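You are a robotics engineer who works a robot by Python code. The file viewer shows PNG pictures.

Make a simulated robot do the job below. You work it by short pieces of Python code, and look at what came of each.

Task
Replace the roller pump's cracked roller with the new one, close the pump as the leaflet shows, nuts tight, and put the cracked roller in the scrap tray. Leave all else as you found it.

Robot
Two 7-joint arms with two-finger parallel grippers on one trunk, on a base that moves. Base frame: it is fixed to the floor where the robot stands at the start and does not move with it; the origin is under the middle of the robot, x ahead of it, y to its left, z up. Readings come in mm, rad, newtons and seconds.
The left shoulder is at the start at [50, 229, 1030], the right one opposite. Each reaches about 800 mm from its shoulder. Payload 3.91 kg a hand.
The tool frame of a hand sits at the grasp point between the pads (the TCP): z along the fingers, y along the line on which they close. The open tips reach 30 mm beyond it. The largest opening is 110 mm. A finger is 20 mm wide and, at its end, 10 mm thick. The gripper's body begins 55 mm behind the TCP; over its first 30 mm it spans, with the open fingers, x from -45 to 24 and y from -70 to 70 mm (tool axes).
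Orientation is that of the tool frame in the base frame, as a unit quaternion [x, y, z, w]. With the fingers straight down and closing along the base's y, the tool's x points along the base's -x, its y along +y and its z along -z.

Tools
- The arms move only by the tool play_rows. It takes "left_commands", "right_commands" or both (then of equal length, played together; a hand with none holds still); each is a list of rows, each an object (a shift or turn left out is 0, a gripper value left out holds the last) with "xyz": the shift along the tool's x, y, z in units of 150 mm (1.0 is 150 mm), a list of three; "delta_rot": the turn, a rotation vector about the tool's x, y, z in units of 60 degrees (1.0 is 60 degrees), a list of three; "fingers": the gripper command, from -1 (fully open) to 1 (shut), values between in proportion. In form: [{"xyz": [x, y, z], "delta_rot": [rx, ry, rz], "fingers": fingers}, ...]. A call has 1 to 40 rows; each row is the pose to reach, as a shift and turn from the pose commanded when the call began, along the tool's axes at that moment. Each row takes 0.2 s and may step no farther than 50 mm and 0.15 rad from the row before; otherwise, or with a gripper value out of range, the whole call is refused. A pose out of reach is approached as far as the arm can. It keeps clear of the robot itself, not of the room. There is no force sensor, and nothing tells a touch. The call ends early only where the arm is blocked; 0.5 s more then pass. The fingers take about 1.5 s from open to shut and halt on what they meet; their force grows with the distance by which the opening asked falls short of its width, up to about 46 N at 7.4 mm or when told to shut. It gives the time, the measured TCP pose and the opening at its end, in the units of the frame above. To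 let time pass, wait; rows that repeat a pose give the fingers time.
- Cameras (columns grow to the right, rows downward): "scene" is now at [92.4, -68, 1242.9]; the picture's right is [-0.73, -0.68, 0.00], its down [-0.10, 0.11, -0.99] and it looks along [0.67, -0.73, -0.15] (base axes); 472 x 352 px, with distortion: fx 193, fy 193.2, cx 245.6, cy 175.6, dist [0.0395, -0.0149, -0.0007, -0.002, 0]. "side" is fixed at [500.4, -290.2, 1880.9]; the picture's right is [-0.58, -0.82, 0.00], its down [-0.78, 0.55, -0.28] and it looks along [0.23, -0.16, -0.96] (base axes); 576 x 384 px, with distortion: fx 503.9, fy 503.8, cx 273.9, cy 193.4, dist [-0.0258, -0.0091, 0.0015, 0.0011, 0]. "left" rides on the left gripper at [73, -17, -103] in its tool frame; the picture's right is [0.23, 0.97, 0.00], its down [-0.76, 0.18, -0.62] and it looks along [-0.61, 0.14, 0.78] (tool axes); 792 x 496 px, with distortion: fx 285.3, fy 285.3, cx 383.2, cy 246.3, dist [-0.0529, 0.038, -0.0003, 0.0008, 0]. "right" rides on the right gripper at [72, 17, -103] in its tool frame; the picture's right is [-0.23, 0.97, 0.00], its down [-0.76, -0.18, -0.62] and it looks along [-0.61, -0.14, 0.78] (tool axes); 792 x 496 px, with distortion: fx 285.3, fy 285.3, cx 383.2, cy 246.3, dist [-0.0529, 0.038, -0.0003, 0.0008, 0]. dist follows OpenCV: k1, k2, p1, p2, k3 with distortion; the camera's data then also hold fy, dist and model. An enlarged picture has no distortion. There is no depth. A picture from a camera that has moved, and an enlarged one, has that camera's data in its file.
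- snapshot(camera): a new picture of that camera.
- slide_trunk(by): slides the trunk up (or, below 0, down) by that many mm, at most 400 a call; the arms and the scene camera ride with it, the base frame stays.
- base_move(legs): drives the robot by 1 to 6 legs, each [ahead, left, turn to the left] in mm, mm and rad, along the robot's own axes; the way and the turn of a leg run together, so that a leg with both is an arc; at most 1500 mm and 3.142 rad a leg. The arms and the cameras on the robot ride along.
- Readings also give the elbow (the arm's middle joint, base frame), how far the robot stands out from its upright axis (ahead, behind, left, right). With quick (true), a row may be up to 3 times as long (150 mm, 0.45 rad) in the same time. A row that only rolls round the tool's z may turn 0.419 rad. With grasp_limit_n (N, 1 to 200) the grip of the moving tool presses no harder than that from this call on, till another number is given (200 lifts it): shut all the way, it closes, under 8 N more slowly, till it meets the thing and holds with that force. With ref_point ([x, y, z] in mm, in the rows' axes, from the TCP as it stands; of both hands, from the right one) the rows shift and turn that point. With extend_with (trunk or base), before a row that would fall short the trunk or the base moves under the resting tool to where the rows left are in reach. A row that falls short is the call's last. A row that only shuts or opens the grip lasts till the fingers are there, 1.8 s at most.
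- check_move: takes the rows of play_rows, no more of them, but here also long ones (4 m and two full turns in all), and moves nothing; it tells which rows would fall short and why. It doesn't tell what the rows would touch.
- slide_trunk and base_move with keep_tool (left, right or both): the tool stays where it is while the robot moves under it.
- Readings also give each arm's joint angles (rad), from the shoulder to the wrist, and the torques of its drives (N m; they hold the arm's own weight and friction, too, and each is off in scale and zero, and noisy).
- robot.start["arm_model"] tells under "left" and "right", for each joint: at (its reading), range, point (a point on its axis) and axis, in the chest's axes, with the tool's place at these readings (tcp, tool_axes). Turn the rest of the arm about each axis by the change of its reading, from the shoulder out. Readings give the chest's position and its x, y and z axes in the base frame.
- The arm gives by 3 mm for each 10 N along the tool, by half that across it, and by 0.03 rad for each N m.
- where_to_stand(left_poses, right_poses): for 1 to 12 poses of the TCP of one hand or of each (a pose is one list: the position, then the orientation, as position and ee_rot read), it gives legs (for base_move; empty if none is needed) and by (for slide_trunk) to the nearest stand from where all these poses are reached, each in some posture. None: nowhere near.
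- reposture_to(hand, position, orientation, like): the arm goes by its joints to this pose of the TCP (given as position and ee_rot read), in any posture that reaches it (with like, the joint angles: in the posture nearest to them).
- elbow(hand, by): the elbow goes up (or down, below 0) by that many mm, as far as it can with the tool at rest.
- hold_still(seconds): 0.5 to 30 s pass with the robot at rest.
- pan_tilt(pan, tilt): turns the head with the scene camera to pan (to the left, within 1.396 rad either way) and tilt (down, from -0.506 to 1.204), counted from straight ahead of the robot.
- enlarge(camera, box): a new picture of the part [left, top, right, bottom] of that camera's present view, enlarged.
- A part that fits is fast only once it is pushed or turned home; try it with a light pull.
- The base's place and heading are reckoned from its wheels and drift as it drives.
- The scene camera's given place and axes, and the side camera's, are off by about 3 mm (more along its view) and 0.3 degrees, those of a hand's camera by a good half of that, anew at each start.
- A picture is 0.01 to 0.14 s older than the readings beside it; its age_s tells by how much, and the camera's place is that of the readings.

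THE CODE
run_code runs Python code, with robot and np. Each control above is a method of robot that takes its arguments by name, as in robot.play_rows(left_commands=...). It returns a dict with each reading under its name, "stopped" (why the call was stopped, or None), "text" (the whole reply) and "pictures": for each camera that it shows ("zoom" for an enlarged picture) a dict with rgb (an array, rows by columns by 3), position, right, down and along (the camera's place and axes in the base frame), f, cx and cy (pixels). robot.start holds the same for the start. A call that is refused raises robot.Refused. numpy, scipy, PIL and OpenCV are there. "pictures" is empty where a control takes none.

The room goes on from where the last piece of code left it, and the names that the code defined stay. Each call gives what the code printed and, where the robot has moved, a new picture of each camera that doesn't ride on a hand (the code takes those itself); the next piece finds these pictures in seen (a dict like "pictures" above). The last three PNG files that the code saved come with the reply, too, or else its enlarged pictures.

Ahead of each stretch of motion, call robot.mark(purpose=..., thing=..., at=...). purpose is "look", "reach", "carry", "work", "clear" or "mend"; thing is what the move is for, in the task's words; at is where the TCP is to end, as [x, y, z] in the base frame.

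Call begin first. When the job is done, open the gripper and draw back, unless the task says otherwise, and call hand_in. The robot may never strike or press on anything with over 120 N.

Request:
begin()

```text
The code runs in /workdir/runs/start0.
t: 0.0
left_position: [415.4, -37.9, 1135.1]
left_ee_rot: [0.0, 1.0, 0.0, 0.0]
left_width: 109.8
left_joint angles: [2.1, 0.007, -1.314, 1.108, -1.173, 2.011, -1.881]
left_joint torques: [9.29, 2.49, 3.23, -1.28, 0.03, 0.13, 0.1]
left_elbow: [315.1, 211.6, 1189.3]
right_position: [285.4, -422.9, 1153.8]
right_ee_rot: [0.0, 1.0, 0.0, 0.0]
right_width: 110.2
right_joint angles: [0.246, 2.161, 0.307, 1.676, 2.272, -2.002, 0.284]
right_joint torques: [2.7, 9.06, 4.17, -3.8, 0.11, -0.02, -0.01]
right_elbow: [24.7, -482.6, 1210.4]
trunk travel left (down, up): [-250.0, 253.0]
robot x, y, heading: [0.0, -3.0, 0.003]
stands out: [460.0, 295.0, 295.0, 552.0]
chest position: [0.3, -1.4, 1029.0]
chest axes: [[1.0, 0.0, 0.0], [0.0, 1.0, 0.0], [0.0, 0.0, 1.0]]
head pan, tilt: [-0.824, 0.147]
at 0 s; pictures: scene, side
```

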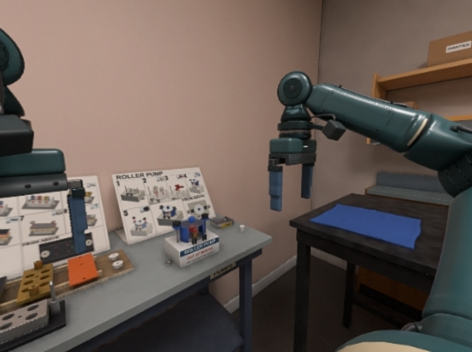

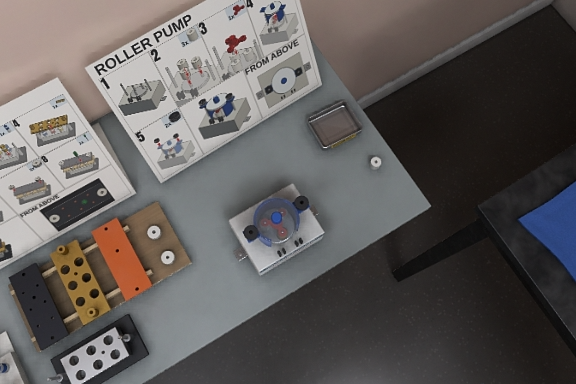

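```python
from PIL import Image
import cv2
def sv(p,name):
    Image.fromarray(p['rgb']).save(name)
r=robot.enlarge(camera='side',box=[80,0,330,190]); sv(r['pictures']['zoom'],'a.png'); print(r['text'])
r=robot.enlarge(camera='side',box=[215,170,345,290]); sv(r['pictures']['zoom'],'b.png')
r=robot.enlarge(camera='scene',box=[105,160,225,250]); sv(r['pictures']['zoom'],'c.png')
print(robot.start.keys()); print(robot.start['arm_model'])
```

```text
2.00 times; it has an f, cx and cy of its own
dict_keys(['stopped', 'text', 't', 'left_position', 'left_ee_rot', 'left_width', 'left_joint angles', 'left_joint torques', 'left_elbow', 'right_position', 'right_ee_rot', 'right_width', 'right_joint angles', 'right_joint torques', 'right_elbow', 'trunk travel left (down, up)', 'robot x, y, heading', 'stands out', 'chest position', 'chest axes', 'head pan, tilt', 'pictures', 'arm_model'])
{'left': {'at': [2.09963, 0.0075, -1.31371, 1.10741, -1.17199, 2.00992, -1.88146], 'range': [[-1.15192, 2.96706], [-0.40143, 2.56563], [-2.56563, 2.56563], [0.03491, 2.51327], [-2.86234, 2.86234], [-2.00713, 2.00713], [-3.00197, 3.00197]], 'point': [[50.0, 164.6, 0.0], [50.0, 229.0, 0.0], [130.3, 229.7, 46.9], [315.2, 212.0, 160.9], [358.3, 138.0, 208.7], [414.7, -37.8, 295.5], [414.8, -37.8, 240.5]], 'axis': [[0.0, -1.0, 0.0], [-0.5045, 0.0, 0.8634], [-0.8634, -0.0075, -0.5045], [0.4896, -0.2543, -0.834], [-0.2767, 0.8618, -0.4252], [0.9521, 0.3058, 0.0001], [-0.0001, 0.0, 1.0]], 'slides': [False, False, False, False, False, False, False], 'tcp': [414.8, -37.8, 105.5], 'tool_axes': [[-1.0, 0.0, -0.0001], [0.0, 1.0, 0.0], [0.0001, 0.0, -1.0]]}, 'right': {'at': [0.24644, 2.16054, 0.3077, 1.67604, 2.27259, -2.00102, 0.28431], 'range': [[-1.15192, 2.96706], [-0.40143, 2.56563], [-2.56563, 2.56563], [0.03491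, 2.51327], [-2.86234, 2.86234], [-2.00713, 2.00713], [-3.00197, 3.00197]], 'point': [[50.0, -164.6, 0.0], [50.0, -229.0, 0.0], [37.4, -306.3, 50.2], [25.2, -483.3, 176.7], [108.1, -475.0, 228.5], [286.0, -423.0, 313.6], [286.0, -422.9, 258.6]], 'axis': [[0.0, -1.0, 0.0], [-0.9698, 0.0, -0.2439], [-0.1357, -0.831, 0.5394], [-0.4869, 0.5301, 0.6942], [0.8723, 0.2549, 0.4172], [0.2806, -0.9598, -0.0003], [0.0, 0.0003, -1.0]], 'slides': [False, False, False, False, False, False, False], 'tcp': [286.0, -422.9, 123.6], 'tool_axes': [[-1.0, 0.0, 0.0], [0.0, 1.0, 0.0003], [0.0, 0.0003, -1.0]]}}
at 0 s; pictures: a.png, b.png, c.png
```

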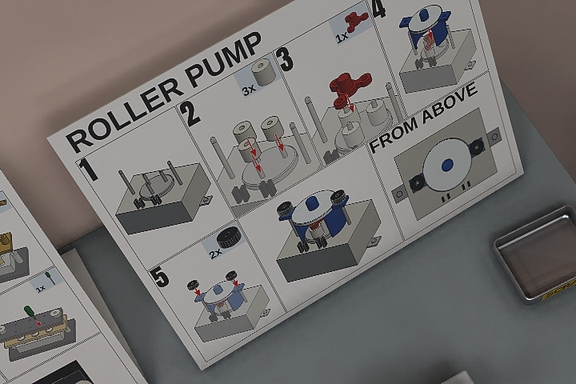

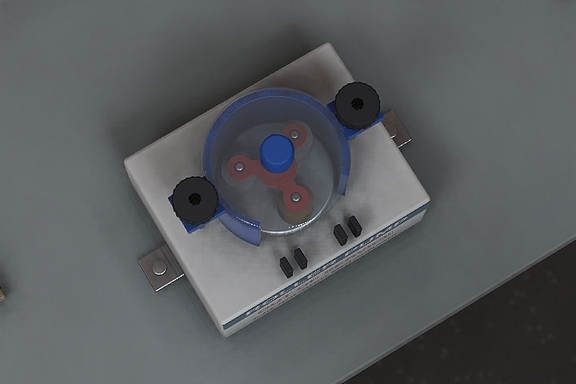

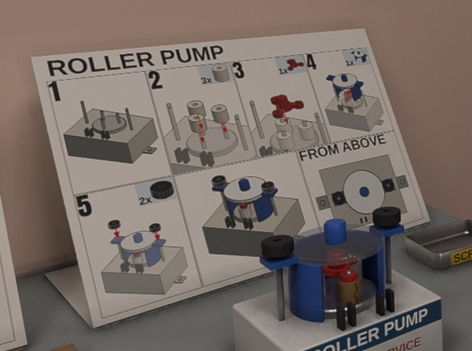

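```python
def zoom(cam,box,name=None,scale=2):
    r=robot.enlarge(camera=cam,box=box); p=r['pictures']['zoom']
    if name:
        im=Image.fromarray(p['rgb']); im=im.resize((int(im.width*scale),int(im.height*scale)),Image.LANCZOS); im.save(name)
    return p
p=zoom('side',[145,15,265,115],'a.png')
p=zoom('side',[230,0,330,115],'b.png')
p=zoom('side',[135,80,275,180],'c.png')
print({k:v for k,v in p.items() if k!='rgb'}, p['rgb'].shape)
```

```text
{'position': array([ 500.4, -290.2, 1880.9]), 'right': array([-0.5755, -0.8178,  0.    ]), 'down': array([-0.7841,  0.5517, -0.2843]), 'along': array([ 0.2325, -0.1636, -0.9587]), 'f': 1922.2, 'cx': 552.0, 'cy': 435.0, 'age_s': 0.075} (384, 576, 3)
at 0 s; pictures: a.png, b.png, c.png
```

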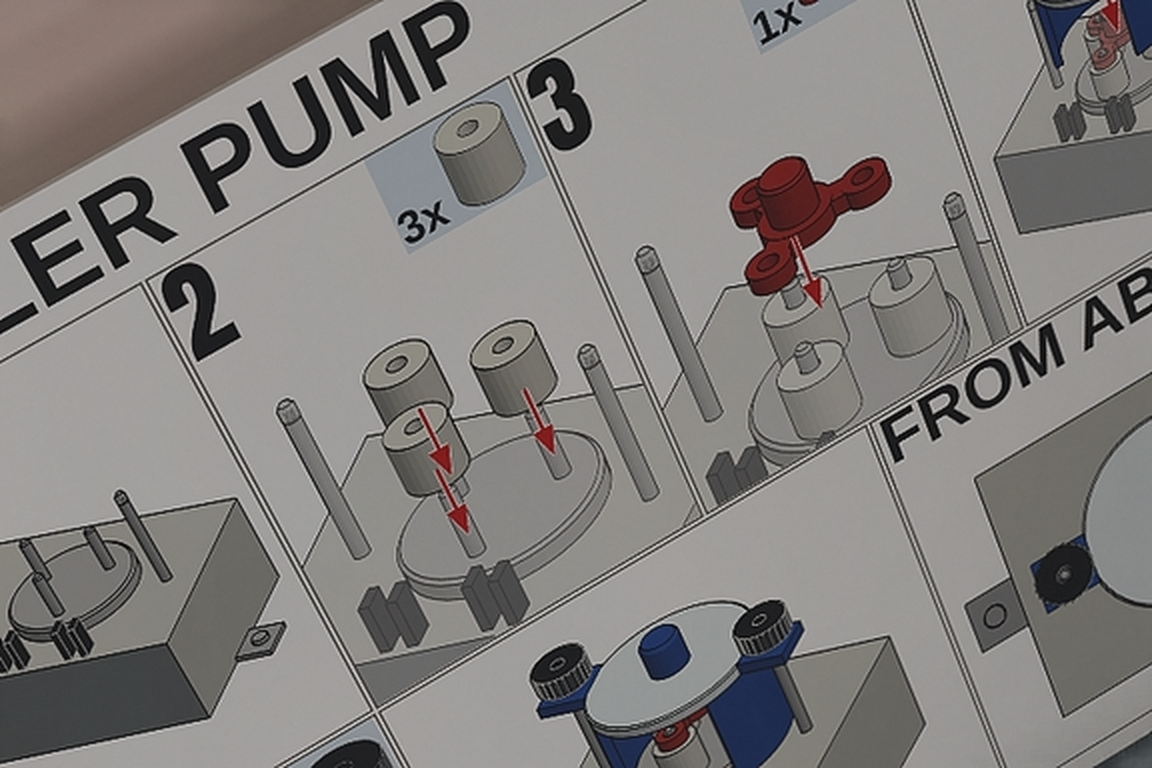

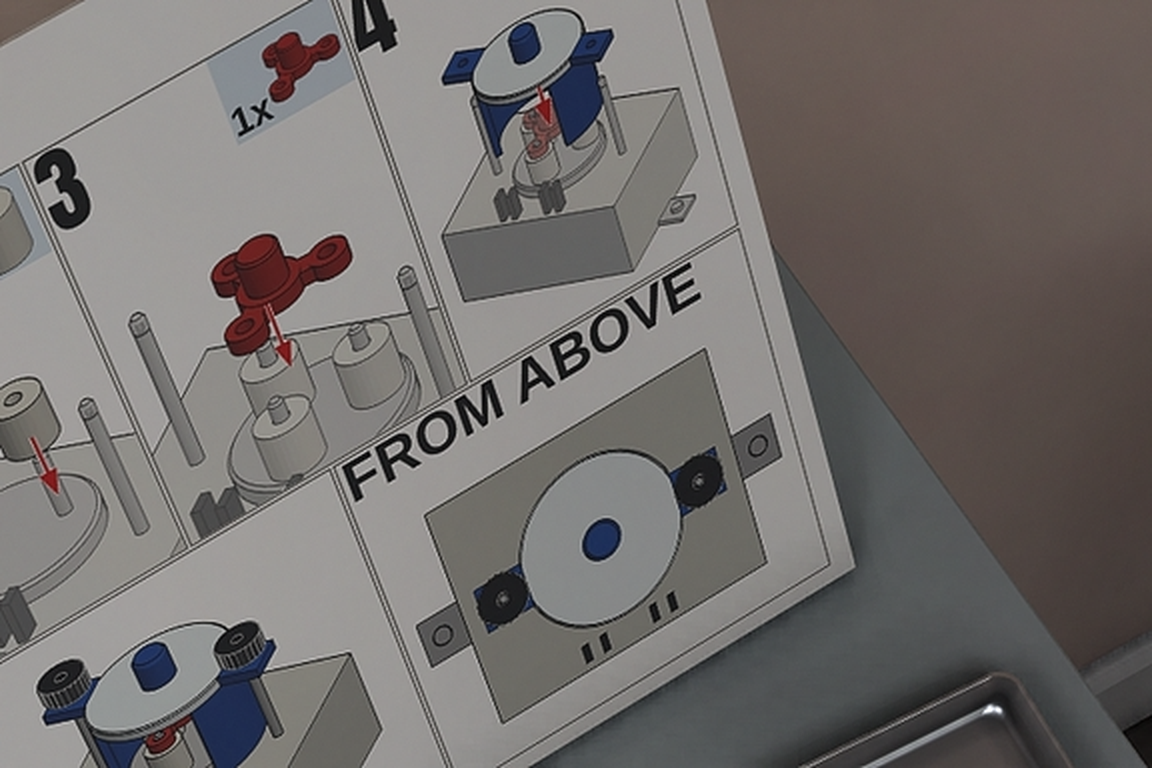

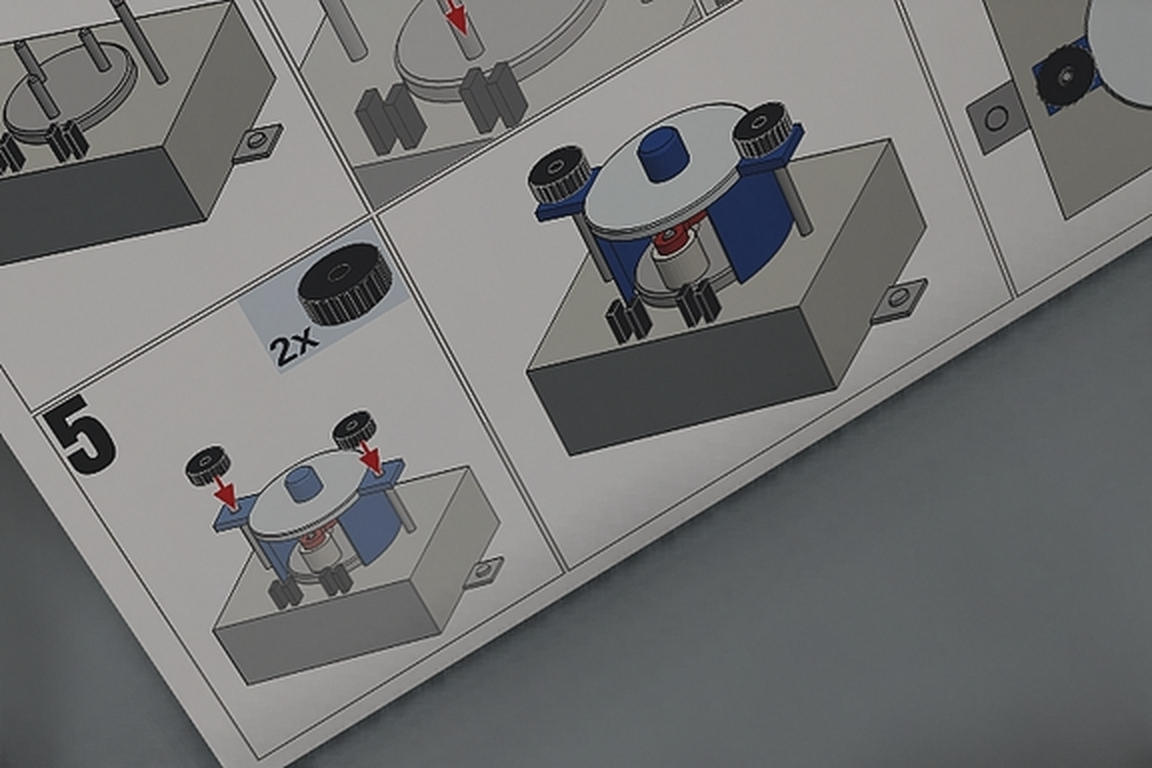

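```python
zs1=zoom('side',[232,185,328,249+20],'a.png')
zs2=zoom('scene',[155,205,233,270],'b.png')
zs3=zoom('side',[295,95,405,180],'c.png')
for p in (zs1,zs2,zs3): print({k:v for k,v in p.items() if k!='rgb'}, p['rgb'].shape)
```

```text
{'position': array([ 500.4, -290.2, 1880.9]), 'right': array([-0.5755, -0.8178,  0.    ]), 'down': array([-0.7841,  0.5517, -0.2843]), 'along': array([ 0.2325, -0.1636, -0.9587]), 'f': 2303.4, 'cx': 260.1, 'cy': 38.4, 'age_s': 0.075} (384, 576, 3)
{'position': array([  92.4,  -68. , 1242.9]), 'right': array([-0.7333, -0.6799,  0.    ]), 'down': array([-0.0989,  0.1067, -0.9894]), 'along': array([ 0.6727, -0.7255, -0.1455]), 'f': 1050.9, 'cx': 513.7, 'cy': -158.7, 'age_s': 0.043} (351, 472, 3)
{'position': array([ 500.4, -290.2, 1880.9]), 'right': array([-0.5755, -0.8178,  0.    ]), 'down': array([-0.7841,  0.5517, -0.2843]), 'along': array([ 0.2325, -0.1636, -0.9587]), 'f': 2266.3, 'cx': -55.1, 'cy': 444.1, 'age_s': 0.075} (384, 576, 3)
at 0 s; pictures: a.png, b.png, c.png
```

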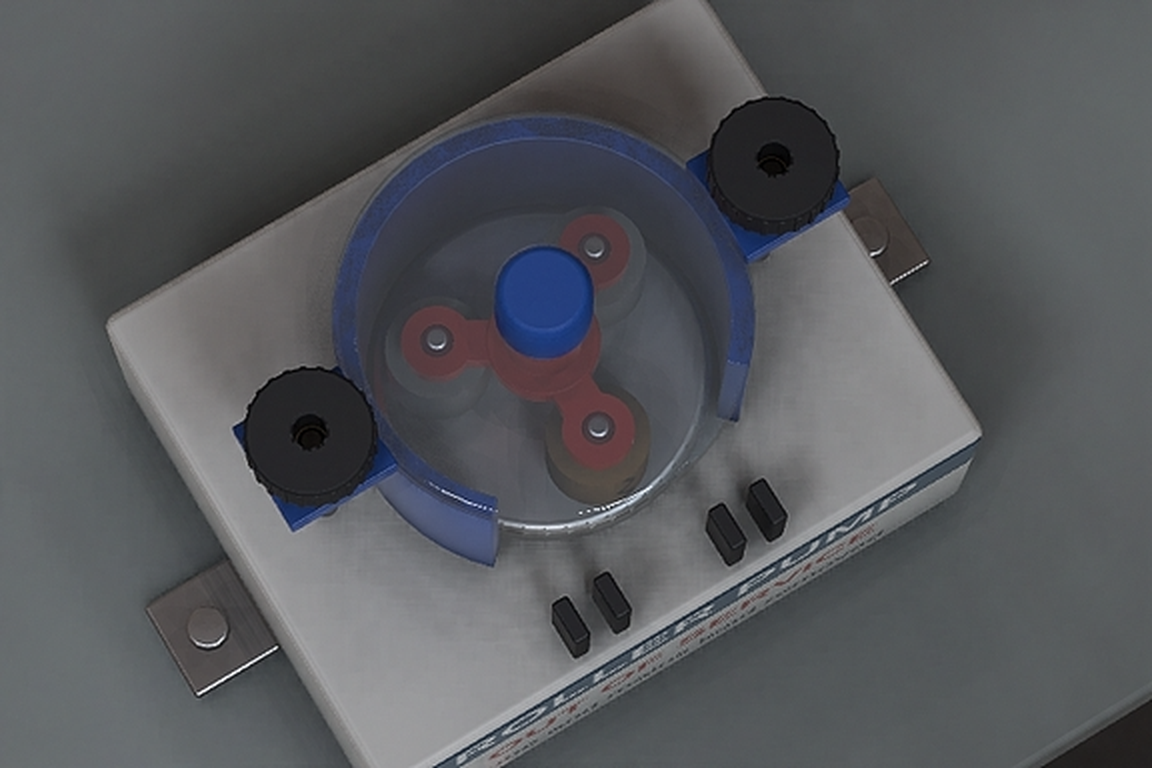

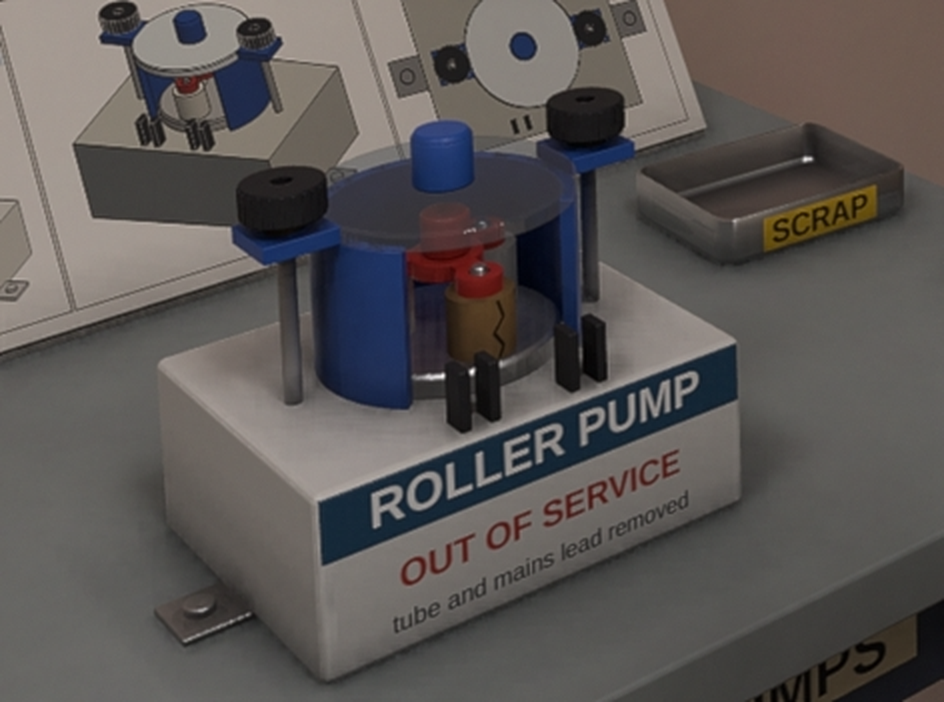

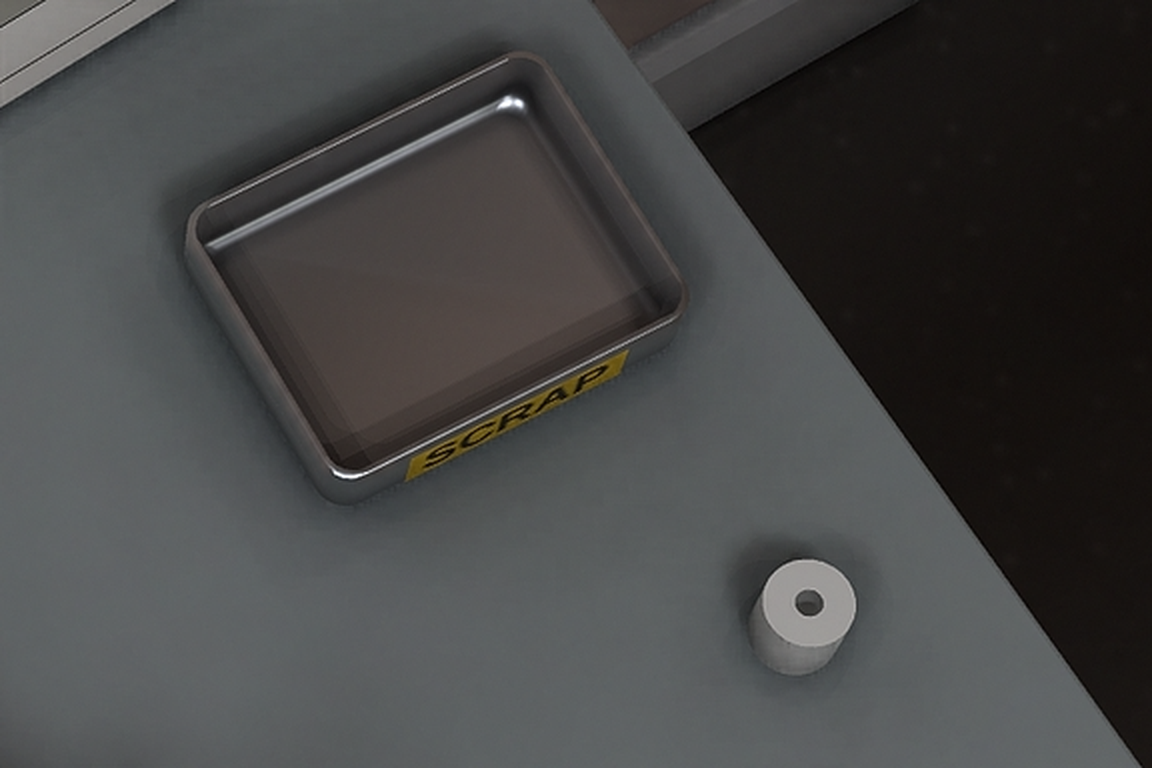

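```python
np.set_printoptions(precision=2,suppress=True,linewidth=150)
def ray(p,u,v,s=2):
    u=(u+0.5)/s-0.5; v=(v+0.5)/s-0.5
    if 'dist' in p and p['dist'] is not None:
        K=np.array([[p['f'],0,p['cx']],[0,p.get('fy',p['f']),p['cy']],[0,0,1]])
        x,y=cv2.undistortPoints(np.array([[[u,v]]],float),K,np.array(p['dist'],float))[0,0]
    else:
        x=(u-p['cx'])/p['f']; y=(v-p['cy'])/p['f']
    d=np.array(p['along'])+x*np.array(p['right'])+y*np.array(p['down'])
    return np.array(p['position'],float),d/np.linalg.norm(d)
def tri(*rays):
    A=np.zeros((3,3));b=np.zeros(3)
    for o,d in rays:
        M=np.eye(3)-np.outer(d,d);A+=M;b+=M@o
    X=np.linalg.solve(A,b)
    return X,[round(float(np.linalg.norm(np.cross(X-o,d))),2) for o,d in rays]
def onz(r,z):
    o,d=r; return o+d*(z-o[2])/d[2]
def proj(p,X,s=2):
    d=np.array(X,float)-p['position']; z=d@p['along']; x=d@p['right']/z; y=d@p['down']/z
    if 'dist' in p and p['dist'] is not None:
        k1,k2,p1,p2,k3=p['dist']; r2=x*x+y*y; f=1+k1*r2+k2*r2*r2+k3*r2**3
        x,y=x*f+2*p1*x*y+p2*(r2+2*x*x), y*f+p1*(r2+2*y*y)+2*p2*x*y
    return (np.array([p['f']*x+p['cx'],p.get('fy',p['f'])*y+p['cy']])+0.5)*s-0.5
pts={'nutL':((310,432),(283,181)),'nutR':((773,160),(586,99)),'knob':((544,289),(442,128)),'pinF':((598,426),(479,269)),'cFR':((981,434),(736,340)),'cBL':((107,322),(160,362)),'bolt':((208,625),(198,603)),'tabcorner':((198,695),(187,643)),'earL_FL':((293,527),(266,252)),'earR_FR':((849,200),(634,145))}
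for k,(a,b) in pts.items(): print(k,*tri(ray(zs1,*a),ray(zs2,*b)))
zs4=zoom('scene',[205,205,265,250],'a.png')
zs5=zoom('scene',[172,210,218,255],'b.png')
print(robot.start['pictures']['side'].keys())
```

```text
nutL [ 679.43 -365.14  997.51] [0.54, 0.54]
nutR [ 671.92 -471.63  997.83] [0.5, 0.5]
knob [ 675.99 -418.63 1000.86] [0.6, 0.6]
pinF [ 654.42 -416.97  959.72] [0.73, 0.73]
cFR [ 612.32 -487.01  924.74] [0.86, 0.86]
cBL [ 738.88 -349.59  924.13] [0.44, 0.44]
bolt [ 682.27 -332.51  871.23] [1.02, 1.02]
tabcorner [ 671.04 -322.74  867.44] [0.38, 0.38]
earL_FL [ 668.72 -353.02  981.56] [0.43, 0.43]
earR_FR [ 659.6  -482.36  981.65] [0.78, 0.78]
dict_keys(['position', 'right', 'down', 'along', 'f', 'cx', 'cy', 'fy', 'dist', 'model', 'age_s', 'rgb'])
at 0 s; pictures: a.png, b.png
```

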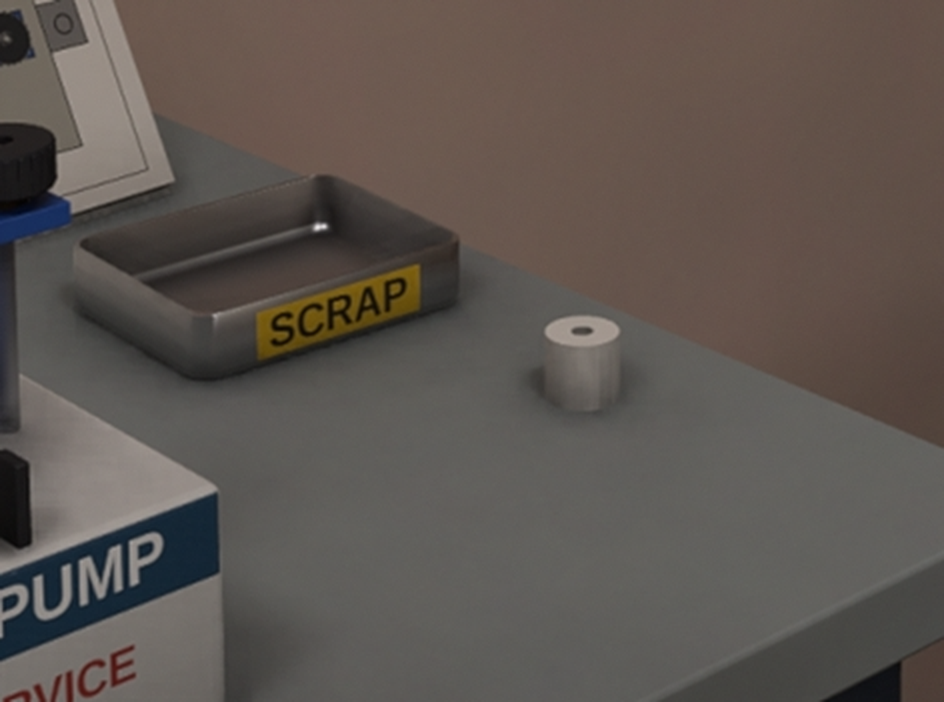

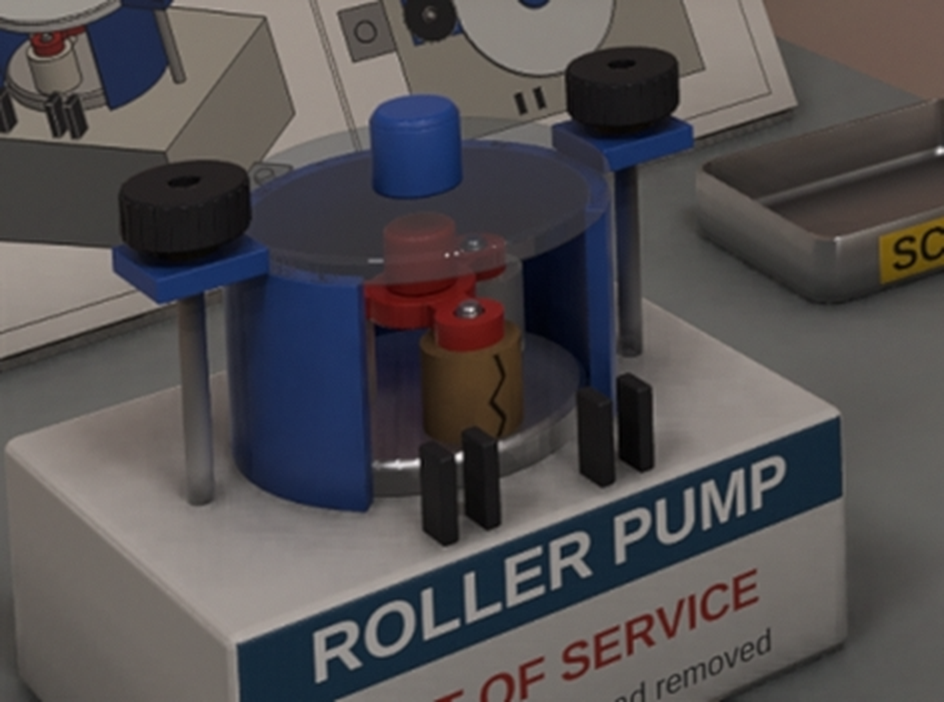

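```python
print('roller',*tri(ray(zs3,809,602),ray(zs4,582,330)))
for k,(a,b) in {'labelTL':((409,459),(257,313)),'labelTR':((628,351),(420,264)),'labelBL':((406,481),(259,361))}.items(): print(k,*tri(ray(zs3,*a),ray(zs4,*b)))
for uv in [(192,215),(520,52),(688,300),(340,478)]: print('tray',onz(ray(zs3,*uv),886))
def dia(p,a,b,z): return np.linalg.norm(onz(ray(p,*a),z)-onz(ray(p,*b),z))
print('nut',dia(zs1,(245,432),(376,432),997.5),'knob',dia(zs1,(496,295),(593,295),1000),'roller',dia(zs3,(762,602),(856,602),886),'hole',dia(zs3,(795,602),(823,602),886),'pin',dia(zs1,(588,426),(608,426),960),'cover',dia(zs1,(333,320),(755,320),983))
for uv in [(598,426),(436,339),(594,246)]: print('pin',onz(ray(zs1,*uv),959.7))
sp=robot.start['pictures']['side']
for uv in [(430,206),(150,378),(313,43),(161,183),(321,88),(190,263),(158,202),(147,352),(136,197)]: print(uv,onz(ray(sp,*uv,s=1),865))
print('leaflet top', tri(ray(sp,85,68,1),ray(robot.start['pictures']['scene'],112,175,1)))
Image.fromarray(sp['rgb']).resize((1152,768),Image.LANCZOS).save('a.png')
from scipy.spatial.transform import Rotation as Rot
def Rdown(yaw): # yaw deg about base z, from the standard down pose
    return Rot.from_euler('z',yaw,degrees=True)*Rot.from_quat([0,1,0,0])
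for yaw in (-90,-45,0,45,90):
    q=list(Rdown(yaw).as_quat())
    print(yaw,robot.where_to_stand(right_poses=[[679,-365,1010]+q,[672,-472,1010]+q,[660,-640,900]+q,[750,-620,920]+q,[676,-418,1120]+q])['text'])
```

```text
roller [ 675.86 -674.59  886.39] [0.87, 0.87]
labelTL [ 758.4  -620.65  884.61] [0.58, 0.58]
labelTR [ 750.51 -679.64  884.75] [0.71, 0.71]
labelBL [ 758.41 -621.47  869.38] [0.88, 0.88]
tray [ 837.74 -615.92  886.  ]
tray [ 826.78 -706.35  886.  ]
tray [ 751.95 -699.46  886.  ]
tray [ 763.22 -604.5   886.  ]
nut 25.617774493366493 knob 19.079711292317725 roller 21.93310766205967 hole 6.533266112102734 pin 4.078675935628908 cover 84.47441168366494
pin [ 654.05 -417.6   959.7 ]
pin [ 688.01 -400.97  959.7 ]
pin [ 685.41 -438.88  959.7 ]
(430, 206) [ 536.61 -714.72  865.  ]
(150, 378) [582.9  -59.35 865.  ]
(313, 43) [ 992.03 -746.68  865.  ]
(161, 183) [ 903.43 -281.06  865.  ]
(321, 88) [ 888.01 -692.23  865.  ]
(190, 263) [ 724.41 -240.28  865.  ]
(158, 202) [ 871.32 -254.05  865.  ]
(147, 352) [626.81 -79.37 865.  ]
(136, 197) [ 907.44 -221.74  865.  ]
leaflet top (array([1050.71, -284.18, 1126.01]), [0.15, 0.15])
-90 legs: [[300.0, -150.0, 0.0]]
by: 0.0
-45 legs: [[300.0, -150.0, 0.0]]
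by: 0.0
0 legs: [[300.0, -150.0, 0.0]]
by: 0.0
45 legs: [[300.0, -150.0, 0.0]]
by: 0.0
90 legs: [[300.0, -150.0, 0.0]]
by: 0.0
at 0 s; pictures: scene, side, a.png
```

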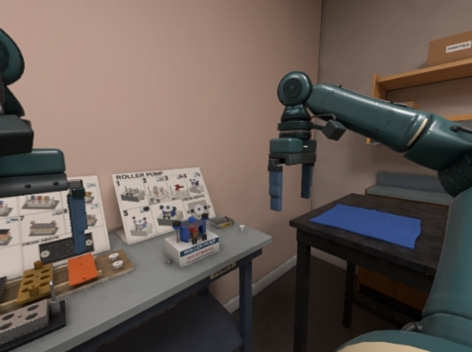

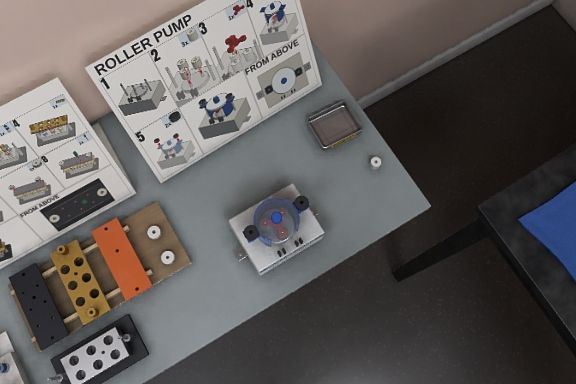

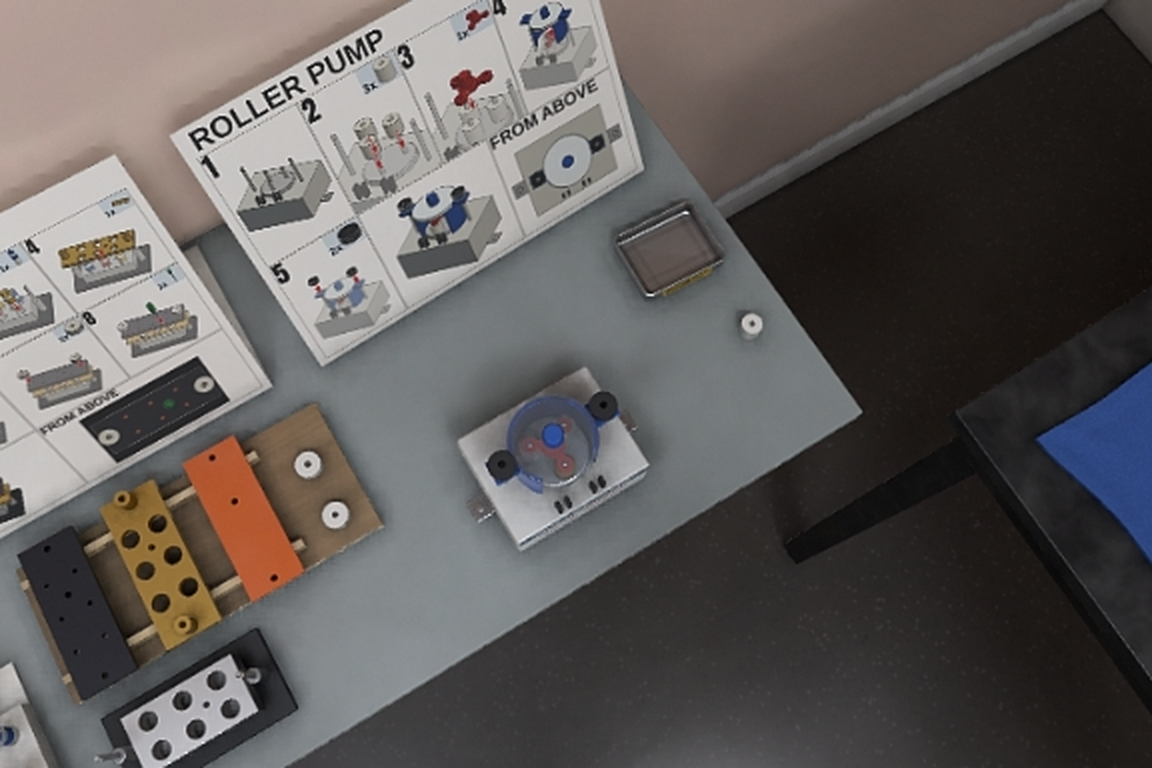

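```python
pl=robot.snapshot(camera='left')['pictures']['left']; pr=robot.snapshot(camera='right')['pictures']['right']
sv(pl,'a.png'); sv(pr,'b.png')
pr0=pr
print({k:v for k,v in pr.items() if k!='rgb'})
zoom('scene',[150,200,472,352],'c.png')
```

```text
{'position': array([ 214.3, -404.9, 1257. ]), 'right': array([ 0.23,  0.97, -0.  ]), 'down': array([ 0.76, -0.18,  0.62]), 'along': array([ 0.61, -0.14, -0.78]), 'f': 285.3, 'cx': 383.2, 'cy': 246.3, 'fy': 285.3, 'dist': array([-0.05,  0.04, -0.  ,  0.  ,  0.  ]), 'model': 'radial', 'age_s': 0.026}
at 0 s; pictures: a.png, b.png, c.png
```

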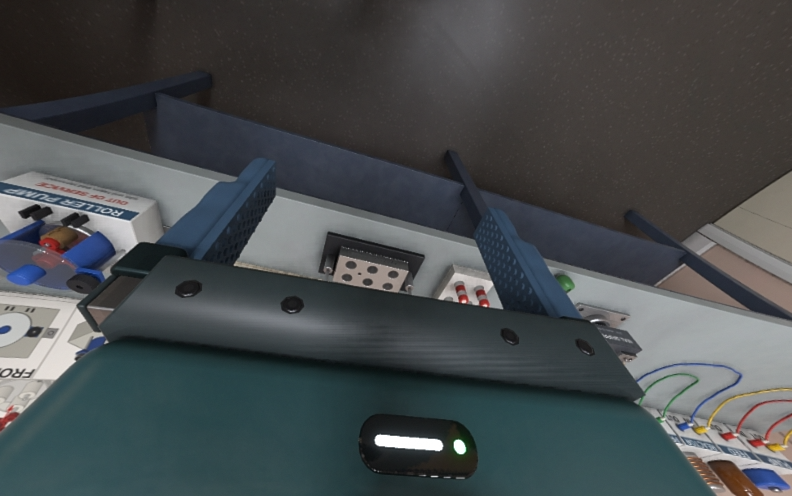

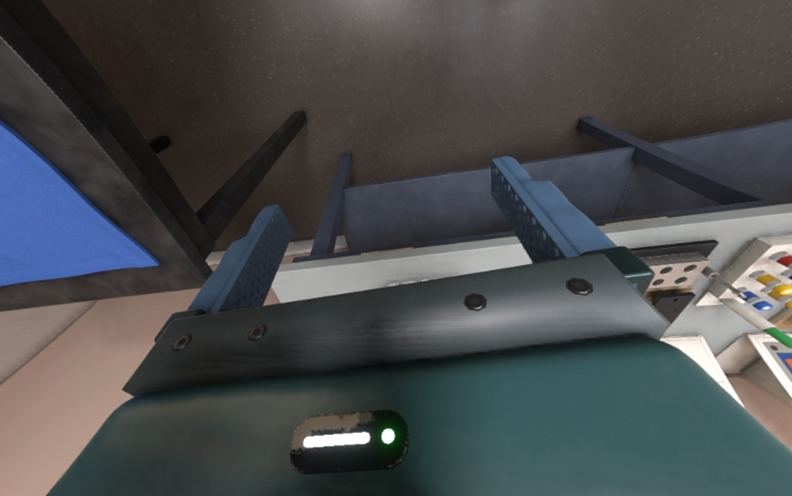

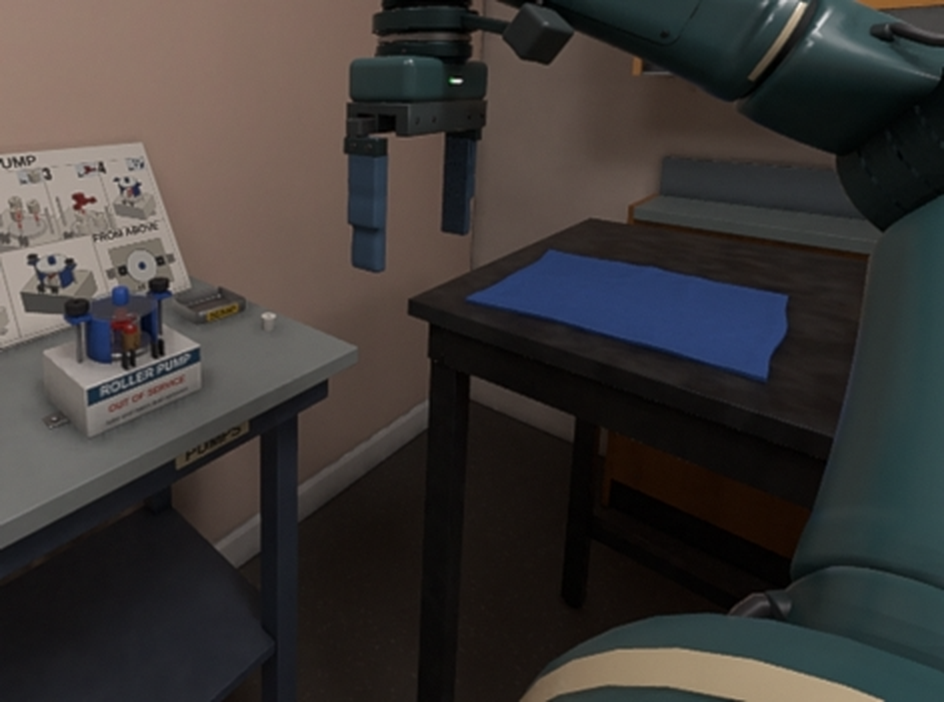

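```python
for uv in [(0,0),(200,0),(400,0),(500,0),(600,0),(790,0),(302,114),(347,155),(583,122)]: print(uv,onz(ray(pr,*uv,s=1),0))
for uv in [(0,0),(200,0),(400,0),(500,0),(600,0),(790,0),(208,78),(451,152),(630,214)]: print('L',uv,onz(ray(pl,*uv,s=1),0))
AM=robot.start['arm_model']
def fk(q,h='right',full=False):
    m=AM[h]; R=np.eye(3); t=np.zeros(3); P=[]
    for i in range(7):
        a=np.array(m['axis'][i]); a=a/np.linalg.norm(a); p=np.array(m['point'][i])
        P.append(R@p+t)
        Ri=Rot.from_rotvec(a*(q[i]-m['at'][i])).as_matrix()
        t=R@(p-Ri@p)+t; R=R@Ri
    X=R@np.array(m['tcp'])+t; RR=R@np.array(m['tool_axes']).T
    return (X,RR,P) if full else (X,RR)
from scipy.optimize import least_squares
def ik(X,R,q0,h='right'):
    rg=np.array(AM[h]['range']); q=np.clip(np.array(q0,float),rg[:,0]+1e-3,rg[:,1]-1e-3)
    for w in (20,0.5):
        qq=q.copy()
        def f(q):
            x,r=fk(q,h); return np.r_[x-X,200*Rot.from_matrix(r@R.T).as_rotvec(),w*(q-qq)]
        s=least_squares(f,q,bounds=(rg[:,0],rg[:,1])); q=s.x
    return q,np.linalg.norm(s.fun[:6])
keys={'nutL':(679,-365,1018),'nutR':(672,-472,1018),'lift':(676,-418,1095),'roll':(654,-417,968),'tray':(790,-650,905),'new':(676,-675,900),'cov':(795,-490,958),'sp':(600,-575,903)}
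for (x0,y0,th,dz) in [(210,-290,20,100),(210,-290,20,170),(220,-250,10,150),(230,-200,0,150)]:
    print(x0,y0,th,dz,'left hand',np.array([x0,y0,dz])+Rot.from_euler('z',th,degrees=True).apply([415,-35,1135]))
    Rb=Rot.from_euler('z',th,degrees=True)
    for k,X in keys.items():
        Xc=Rb.inv().apply(np.array(X)-[x0,y0,1029+dz]); q,e=ik(Xc,(Rb.inv()*Rdown(-4)).as_matrix(),AM['right']['at'])
        print('  ',k,Xc,q,round(e,1),'elbow',fk(q,full=True)[2][3])
```

```text
(0, 0) [  -71.47 -1600.42     0.  ]
(200, 0) [  20.09 -992.43    0.  ]
(400, 0) [ 168.39 -336.81    0.  ]
(500, 0) [246.66  -9.49   0.  ]
(600, 0) [330.2  310.63   0.  ]
(790, 0) [512.63 845.52   0.  ]
(302, 114) [ 429.03 -801.94    0.  ]
(347, 155) [ 639.95 -672.49    0.  ]
(583, 122) [727.04 343.33   0.  ]
L (0, 0) [  609.39 -1235.39     0.  ]
L (200, 0) [ 424.48 -658.57    0.  ]
L (400, 0) [268.78 -14.59   0.  ]
L (500, 0) [194.76 308.85   0.  ]
L (600, 0) [128.55 628.28   0.  ]
L (790, 0) [  55.77 1180.75    0.  ]
L (208, 78) [ 651.89 -670.72    0.  ]
L (451, 152) [713.21 340.1    0.  ]
L (630, 214) [ 801.84 1362.35    0.  ]
210 -290 20 100 left hand [ 611.94 -180.95 1235.  ]
   nutL [ 415.06 -230.88 -111.  ] [-0.54  2.57  0.47  1.96  2.29 -1.05  1.12] 0.0 elbow [ 201.45 -390.33  218.04]
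   nutR [ 371.89 -329.04 -111.  ] [-0.31  2.22  0.27  2.07  2.08 -1.21  1.01] 0.0 elbow [ 126.59 -473.47  175.71]
   lift [ 394.12 -279.66  -34.  ] [-0.29  2.46  0.39  1.93  2.37 -1.28  0.97] 0.0 elbow [ 138.08 -419.15  229.33]
   roll [ 373.79 -271.2  -161.  ] [-0.52  2.39  0.35  2.14  2.06 -0.97  1.2 ] 0.0 elbow [ 181.32 -436.13  190.67]
   tray [ 421.89 -536.66 -224.  ] [-0.69  2.    0.2   1.45  2.01 -1.12  0.38] 0.0 elbow [ 149.36 -509.25   89.97]
   new [ 306.22 -521.16 -229.  ] [ 0.15  1.99 -0.65  1.89  1.87 -1.01  0.48] 0.0 elbow [  48.94 -516.98  116.51]
   cov [ 481.32 -388.02 -171.  ] [-0.76  2.35  0.35  1.57  2.19 -1.09  0.69] 0.0 elbow [ 216.13 -445.47  148.48]
   sp [ 269.  -401.2 -226. ] [ 0.18  2.03 -0.6   2.32  1.67 -0.99  0.95] 0.0 elbow [  42.77 -511.89  128.18]
210 -290 20 170 left hand [ 611.94 -180.95 1305.  ]
   nutL [ 415.06 -230.88 -181.  ] [-0.71  2.57  0.45  1.99  2.14 -0.89  1.22] 0.0 elbow [ 235.52 -390.59  189.67]
   nutR [ 371.89 -329.04 -181.  ] [-0.5   2.18  0.27  2.1   1.91 -1.06  1.1 ] 0.0 elbow [ 153.74 -480.63  149.76]
   lift [ 394.12 -279.66 -104.  ] [-0.42  2.42  0.37  2.02  2.22 -1.11  1.05] 0.0 elbow [ 163.82 -428.89  208.8 ]
   roll [ 373.79 -271.2  -231.  ] [-0.74  2.38  0.36  2.14  1.85 -0.84  1.33] 0.0 elbow [ 219.28 -437.55  156.08]
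   tray [ 421.89 -536.66 -294.  ] [ 0.46  1.18 -0.4   1.39  1.21 -1.6   0.4 ] 0.0 elbow [ 122.21 -512.41 -104.73]
   new [ 306.22 -521.16 -299.  ] [-0.06  1.87 -0.59  1.83  1.74 -0.88  0.53] 0.0 elbow [  71.4  -528.78   78.61]
   cov [ 481.32 -388.02 -241.  ] [-0.92  2.36  0.35  1.56  2.15 -0.93  0.71] 0.0 elbow [ 240.3  -443.19  120.05]
   sp [ 269.  -401.2 -296. ] [-0.04  1.87 -0.57  2.25  1.42 -0.91  1.07] 0.0 elbow [  69.64 -528.68   79.44]
220 -250 10 150 left hand [ 634.77 -212.4  1285.  ]
   nutL [ 432.06 -192.96 -161.  ] [-0.81  2.57  0.67  1.91  2.1  -1.04  1.14] 0.0 elbow [ 253.67 -387.5   172.93]
   nutR [ 406.58 -297.12 -161.  ] [-0.59  2.35  0.37  2.    2.07 -1.03  0.9 ] 0.0 elbow [ 189.2  -443.84  175.99]
   lift [ 419.9  -244.63  -84.  ] [-0.49  2.54  0.47  1.91  2.33 -1.13  0.88] 0.0 elbow [ 188.24 -397.81  221.13]
   roll [ 398.41 -239.83 -211.  ] [-0.75  2.52  0.42  2.06  2.01 -0.83  1.12] 0.0 elbow [ 238.95 -402.57  175.15]
   tray [ 491.88 -492.9  -274.  ] [-1.1   2.25  0.38  1.23  2.22 -0.97  0.2 ] 0.0 elbow [ 237.91 -464.91   74.47]
   new [ 375.27 -497.73 -279.  ] [ 0.13  1.37 -0.23  1.71  1.36 -1.5   0.42] 0.0 elbow [  77.71 -531.95  -62.91]
   cov [ 524.59 -336.2  -221.  ] [-1.    2.52  0.45  1.43  2.25 -0.99  0.57] 0.0 elbow [ 275.62 -403.04  123.74]
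   sp [ 317.79 -386.05 -276.  ] [-0.15  1.52 -0.13  2.16  1.37 -1.37  0.86] 0.0 elbow [  66.58 -538.41  -22.22]
230 -200 0 150 left hand [ 645. -235. 1285.]
   nutL [ 449. -165. -161.] [-0.97  2.57  0.87  1.82  2.01 -1.16  1.04] 0.0 elbow [ 278.07 -385.04  141.92]
   nutR [ 442. -272. -161.] [-0.7   2.47  0.45  1.87  2.15 -1.01  0.71] 0.0 elbow [ 223.64 -415.07  178.13]
   lift [ 446. -218.  -84.] [-0.63  2.57  0.61  1.8   2.29 -1.19  0.77] 0.0 elbow [ 219.31 -388.22  206.13]
   roll [ 424. -217. -211.] [-0.85  2.57  0.53  1.95  2.03 -0.88  0.96] 0.0 elbow [ 260.26 -389.38  163.02]
   tray [ 560. -450. -274.] [-1.15  2.57  0.17  1.08  2.66 -0.88 -0.1 ] 14.5 elbow [ 297.16 -395.11   88.46]
   new [ 446. -475. -279.] [-0.95  2.14  0.31  1.49  2.03 -0.93  0.19] 0.0 elbow [ 200.27 -487.66   83.79]
   cov [ 565. -290. -221.] [-1.15  2.57  0.69  1.29  2.14 -1.09  0.48] 6.1 elbow [ 300.12 -387.2    94.45]
   sp [ 370. -375. -276.] [-0.76  2.05  0.25  2.    1.68 -0.93  0.71] 0.0 elbow [ 164.59 -502.44   92.77]
at 0 s; pictures: none, as the robot has not moved
```

```python
robot.mark(purpose='reach',thing='roller pump',at=[645,-583,1254])
r=robot.slide_trunk(by=100); print(r['stopped'])
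th=np.radians(22); V=np.array([[np.sin(th)/th,-(1-np.cos(th))/th],[(1-np.cos(th))/th,np.sin(th)/th]])
a,l=np.linalg.solve(V,[225,-297])
r=robot.base_move(legs=[[float(a),float(l),float(th)]]); print(r['text'])
robot.mark(purpose='look',thing='roller pump',at=list(map(float,r['right_position'])))
r=robot.pan_tilt(pan=-0.8,tilt=0.72); print(r['text'])
last=r
```

```text
None
t: 5.4
left_position: [621.6, -179.2, 1235.6]
left_ee_rot: [-0.19, 0.982, 0.0, 0.001]
left_width: 109.8
left_joint angles: [2.105, 0.005, -1.312, 1.1, -1.171, 2.014, -1.885]
left_joint torques: [8.88, 2.02, 2.88, -0.77, -0.01, 0.12, 0.12]
left_elbow: [437.9, 15.7, 1289.5]
right_position: [645.1, -584.0, 1253.7]
right_ee_rot: [-0.189, 0.982, 0.0, 0.0]
right_width: 110.2
right_joint angles: [0.243, 2.164, 0.314, 1.669, 2.274, -2.005, 0.283]
right_joint torques: [3.32, 8.81, 4.21, -3.66, 0.07, 0.02, 0.0]
right_elbow: [426.2, -734.6, 1306.6]
trunk travel left (down, up): [-348.0, 155.0]
robot x, y, heading: [225.3, -295.3, 0.382]
stands out: [460.0, 295.0, 295.0, 551.0]
chest position: [222.4, -297.9, 1127.6]
chest axes: [[0.9284, 0.3715, 0.0001], [-0.3715, 0.9284, -0.0005], [-0.0003, 0.0004, 1.0]]
head pan, tilt: [-0.824, 0.147]
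t: 6.8
left_position: [622.1, -179.7, 1235.5]
left_ee_rot: [-0.19, 0.982, 0.0, 0.001]
left_width: 109.8
left_joint angles: [2.103, 0.005, -1.312, 1.1, -1.171, 2.014, -1.885]
left_joint torques: [8.99, 1.95, 3.16, -1.03, 0.07, 0.13, 0.08]
left_elbow: [437.9, 15.7, 1289.5]
right_position: [646.9, -583.4, 1253.5]
right_ee_rot: [-0.189, 0.982, 0.0, 0.0]
right_width: 110.2
right_joint angles: [0.243, 2.164, 0.314, 1.669, 2.274, -2.005, 0.283]
right_joint torques: [2.67, 9.38, 4.35, -3.93, 0.11, 0.02, 0.0]
right_elbow: [425.0, -735.0, 1305.4]
trunk travel left (down, up): [-348.0, 155.0]
robot x, y, heading: [225.5, -295.5, 0.382]
stands out: [460.0, 295.0, 295.0, 551.0]
chest position: [222.8, -298.4, 1127.6]
chest axes: [[0.9284, 0.3715, 0.0], [-0.3715, 0.9284, 0.0], [0.0, 0.0, 1.0]]
head pan, tilt: [-0.799, 0.721]
at 7 s; pictures: scene, side
```

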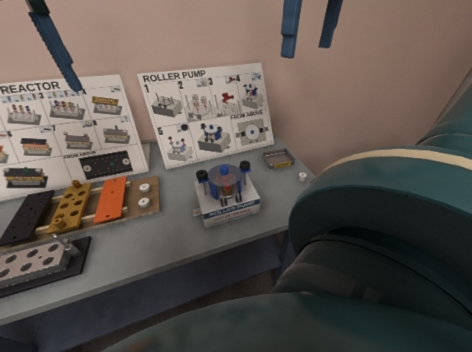

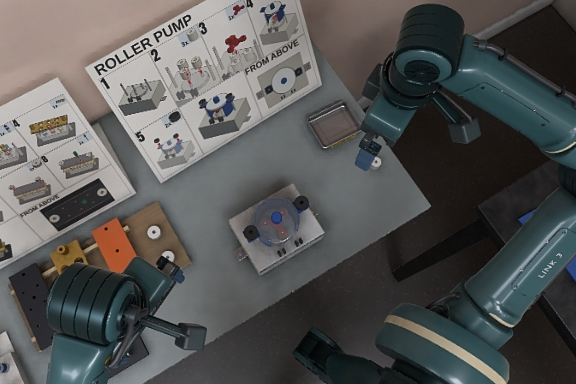

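```python
zs6=zoom('scene',[186,158,266,218],'a.png')
pl=robot.snapshot(camera='left')['pictures']['left']; pr=robot.snapshot(camera='right')['pictures']['right']
sv(pl,'b.png'); sv(pr,'c.png')
P0={'nutL':np.array([679.43,-365.14,997.6]),'nutR':np.array([671.92,-471.63,997.6]),'knob':np.array([675.99,-418.63,1000.86]),'pinF':np.array([654.42,-416.97,959.72])}
for k,X in P0.items(): print(k,proj(zs6,X),proj(pl,X,1),proj(pr,X,1))
print(zs6['position'],zs6['f'])
```

```text
nutL [181.82 177.93] [193.9   40.76] [544.14 158.81]
nutR [690.49  64.95] [ 20.8  -96.75] [468.39 140.11]
knob [443.14 106.08] [122.37 -12.57] [507.74 150.77]
pinF [484.42 321.84] [158.6  -31.59] [504.9 124.4]
[ 328.1 -321.  1288.3] 1130.3
at 7 s; pictures: a.png, b.png, c.png
```

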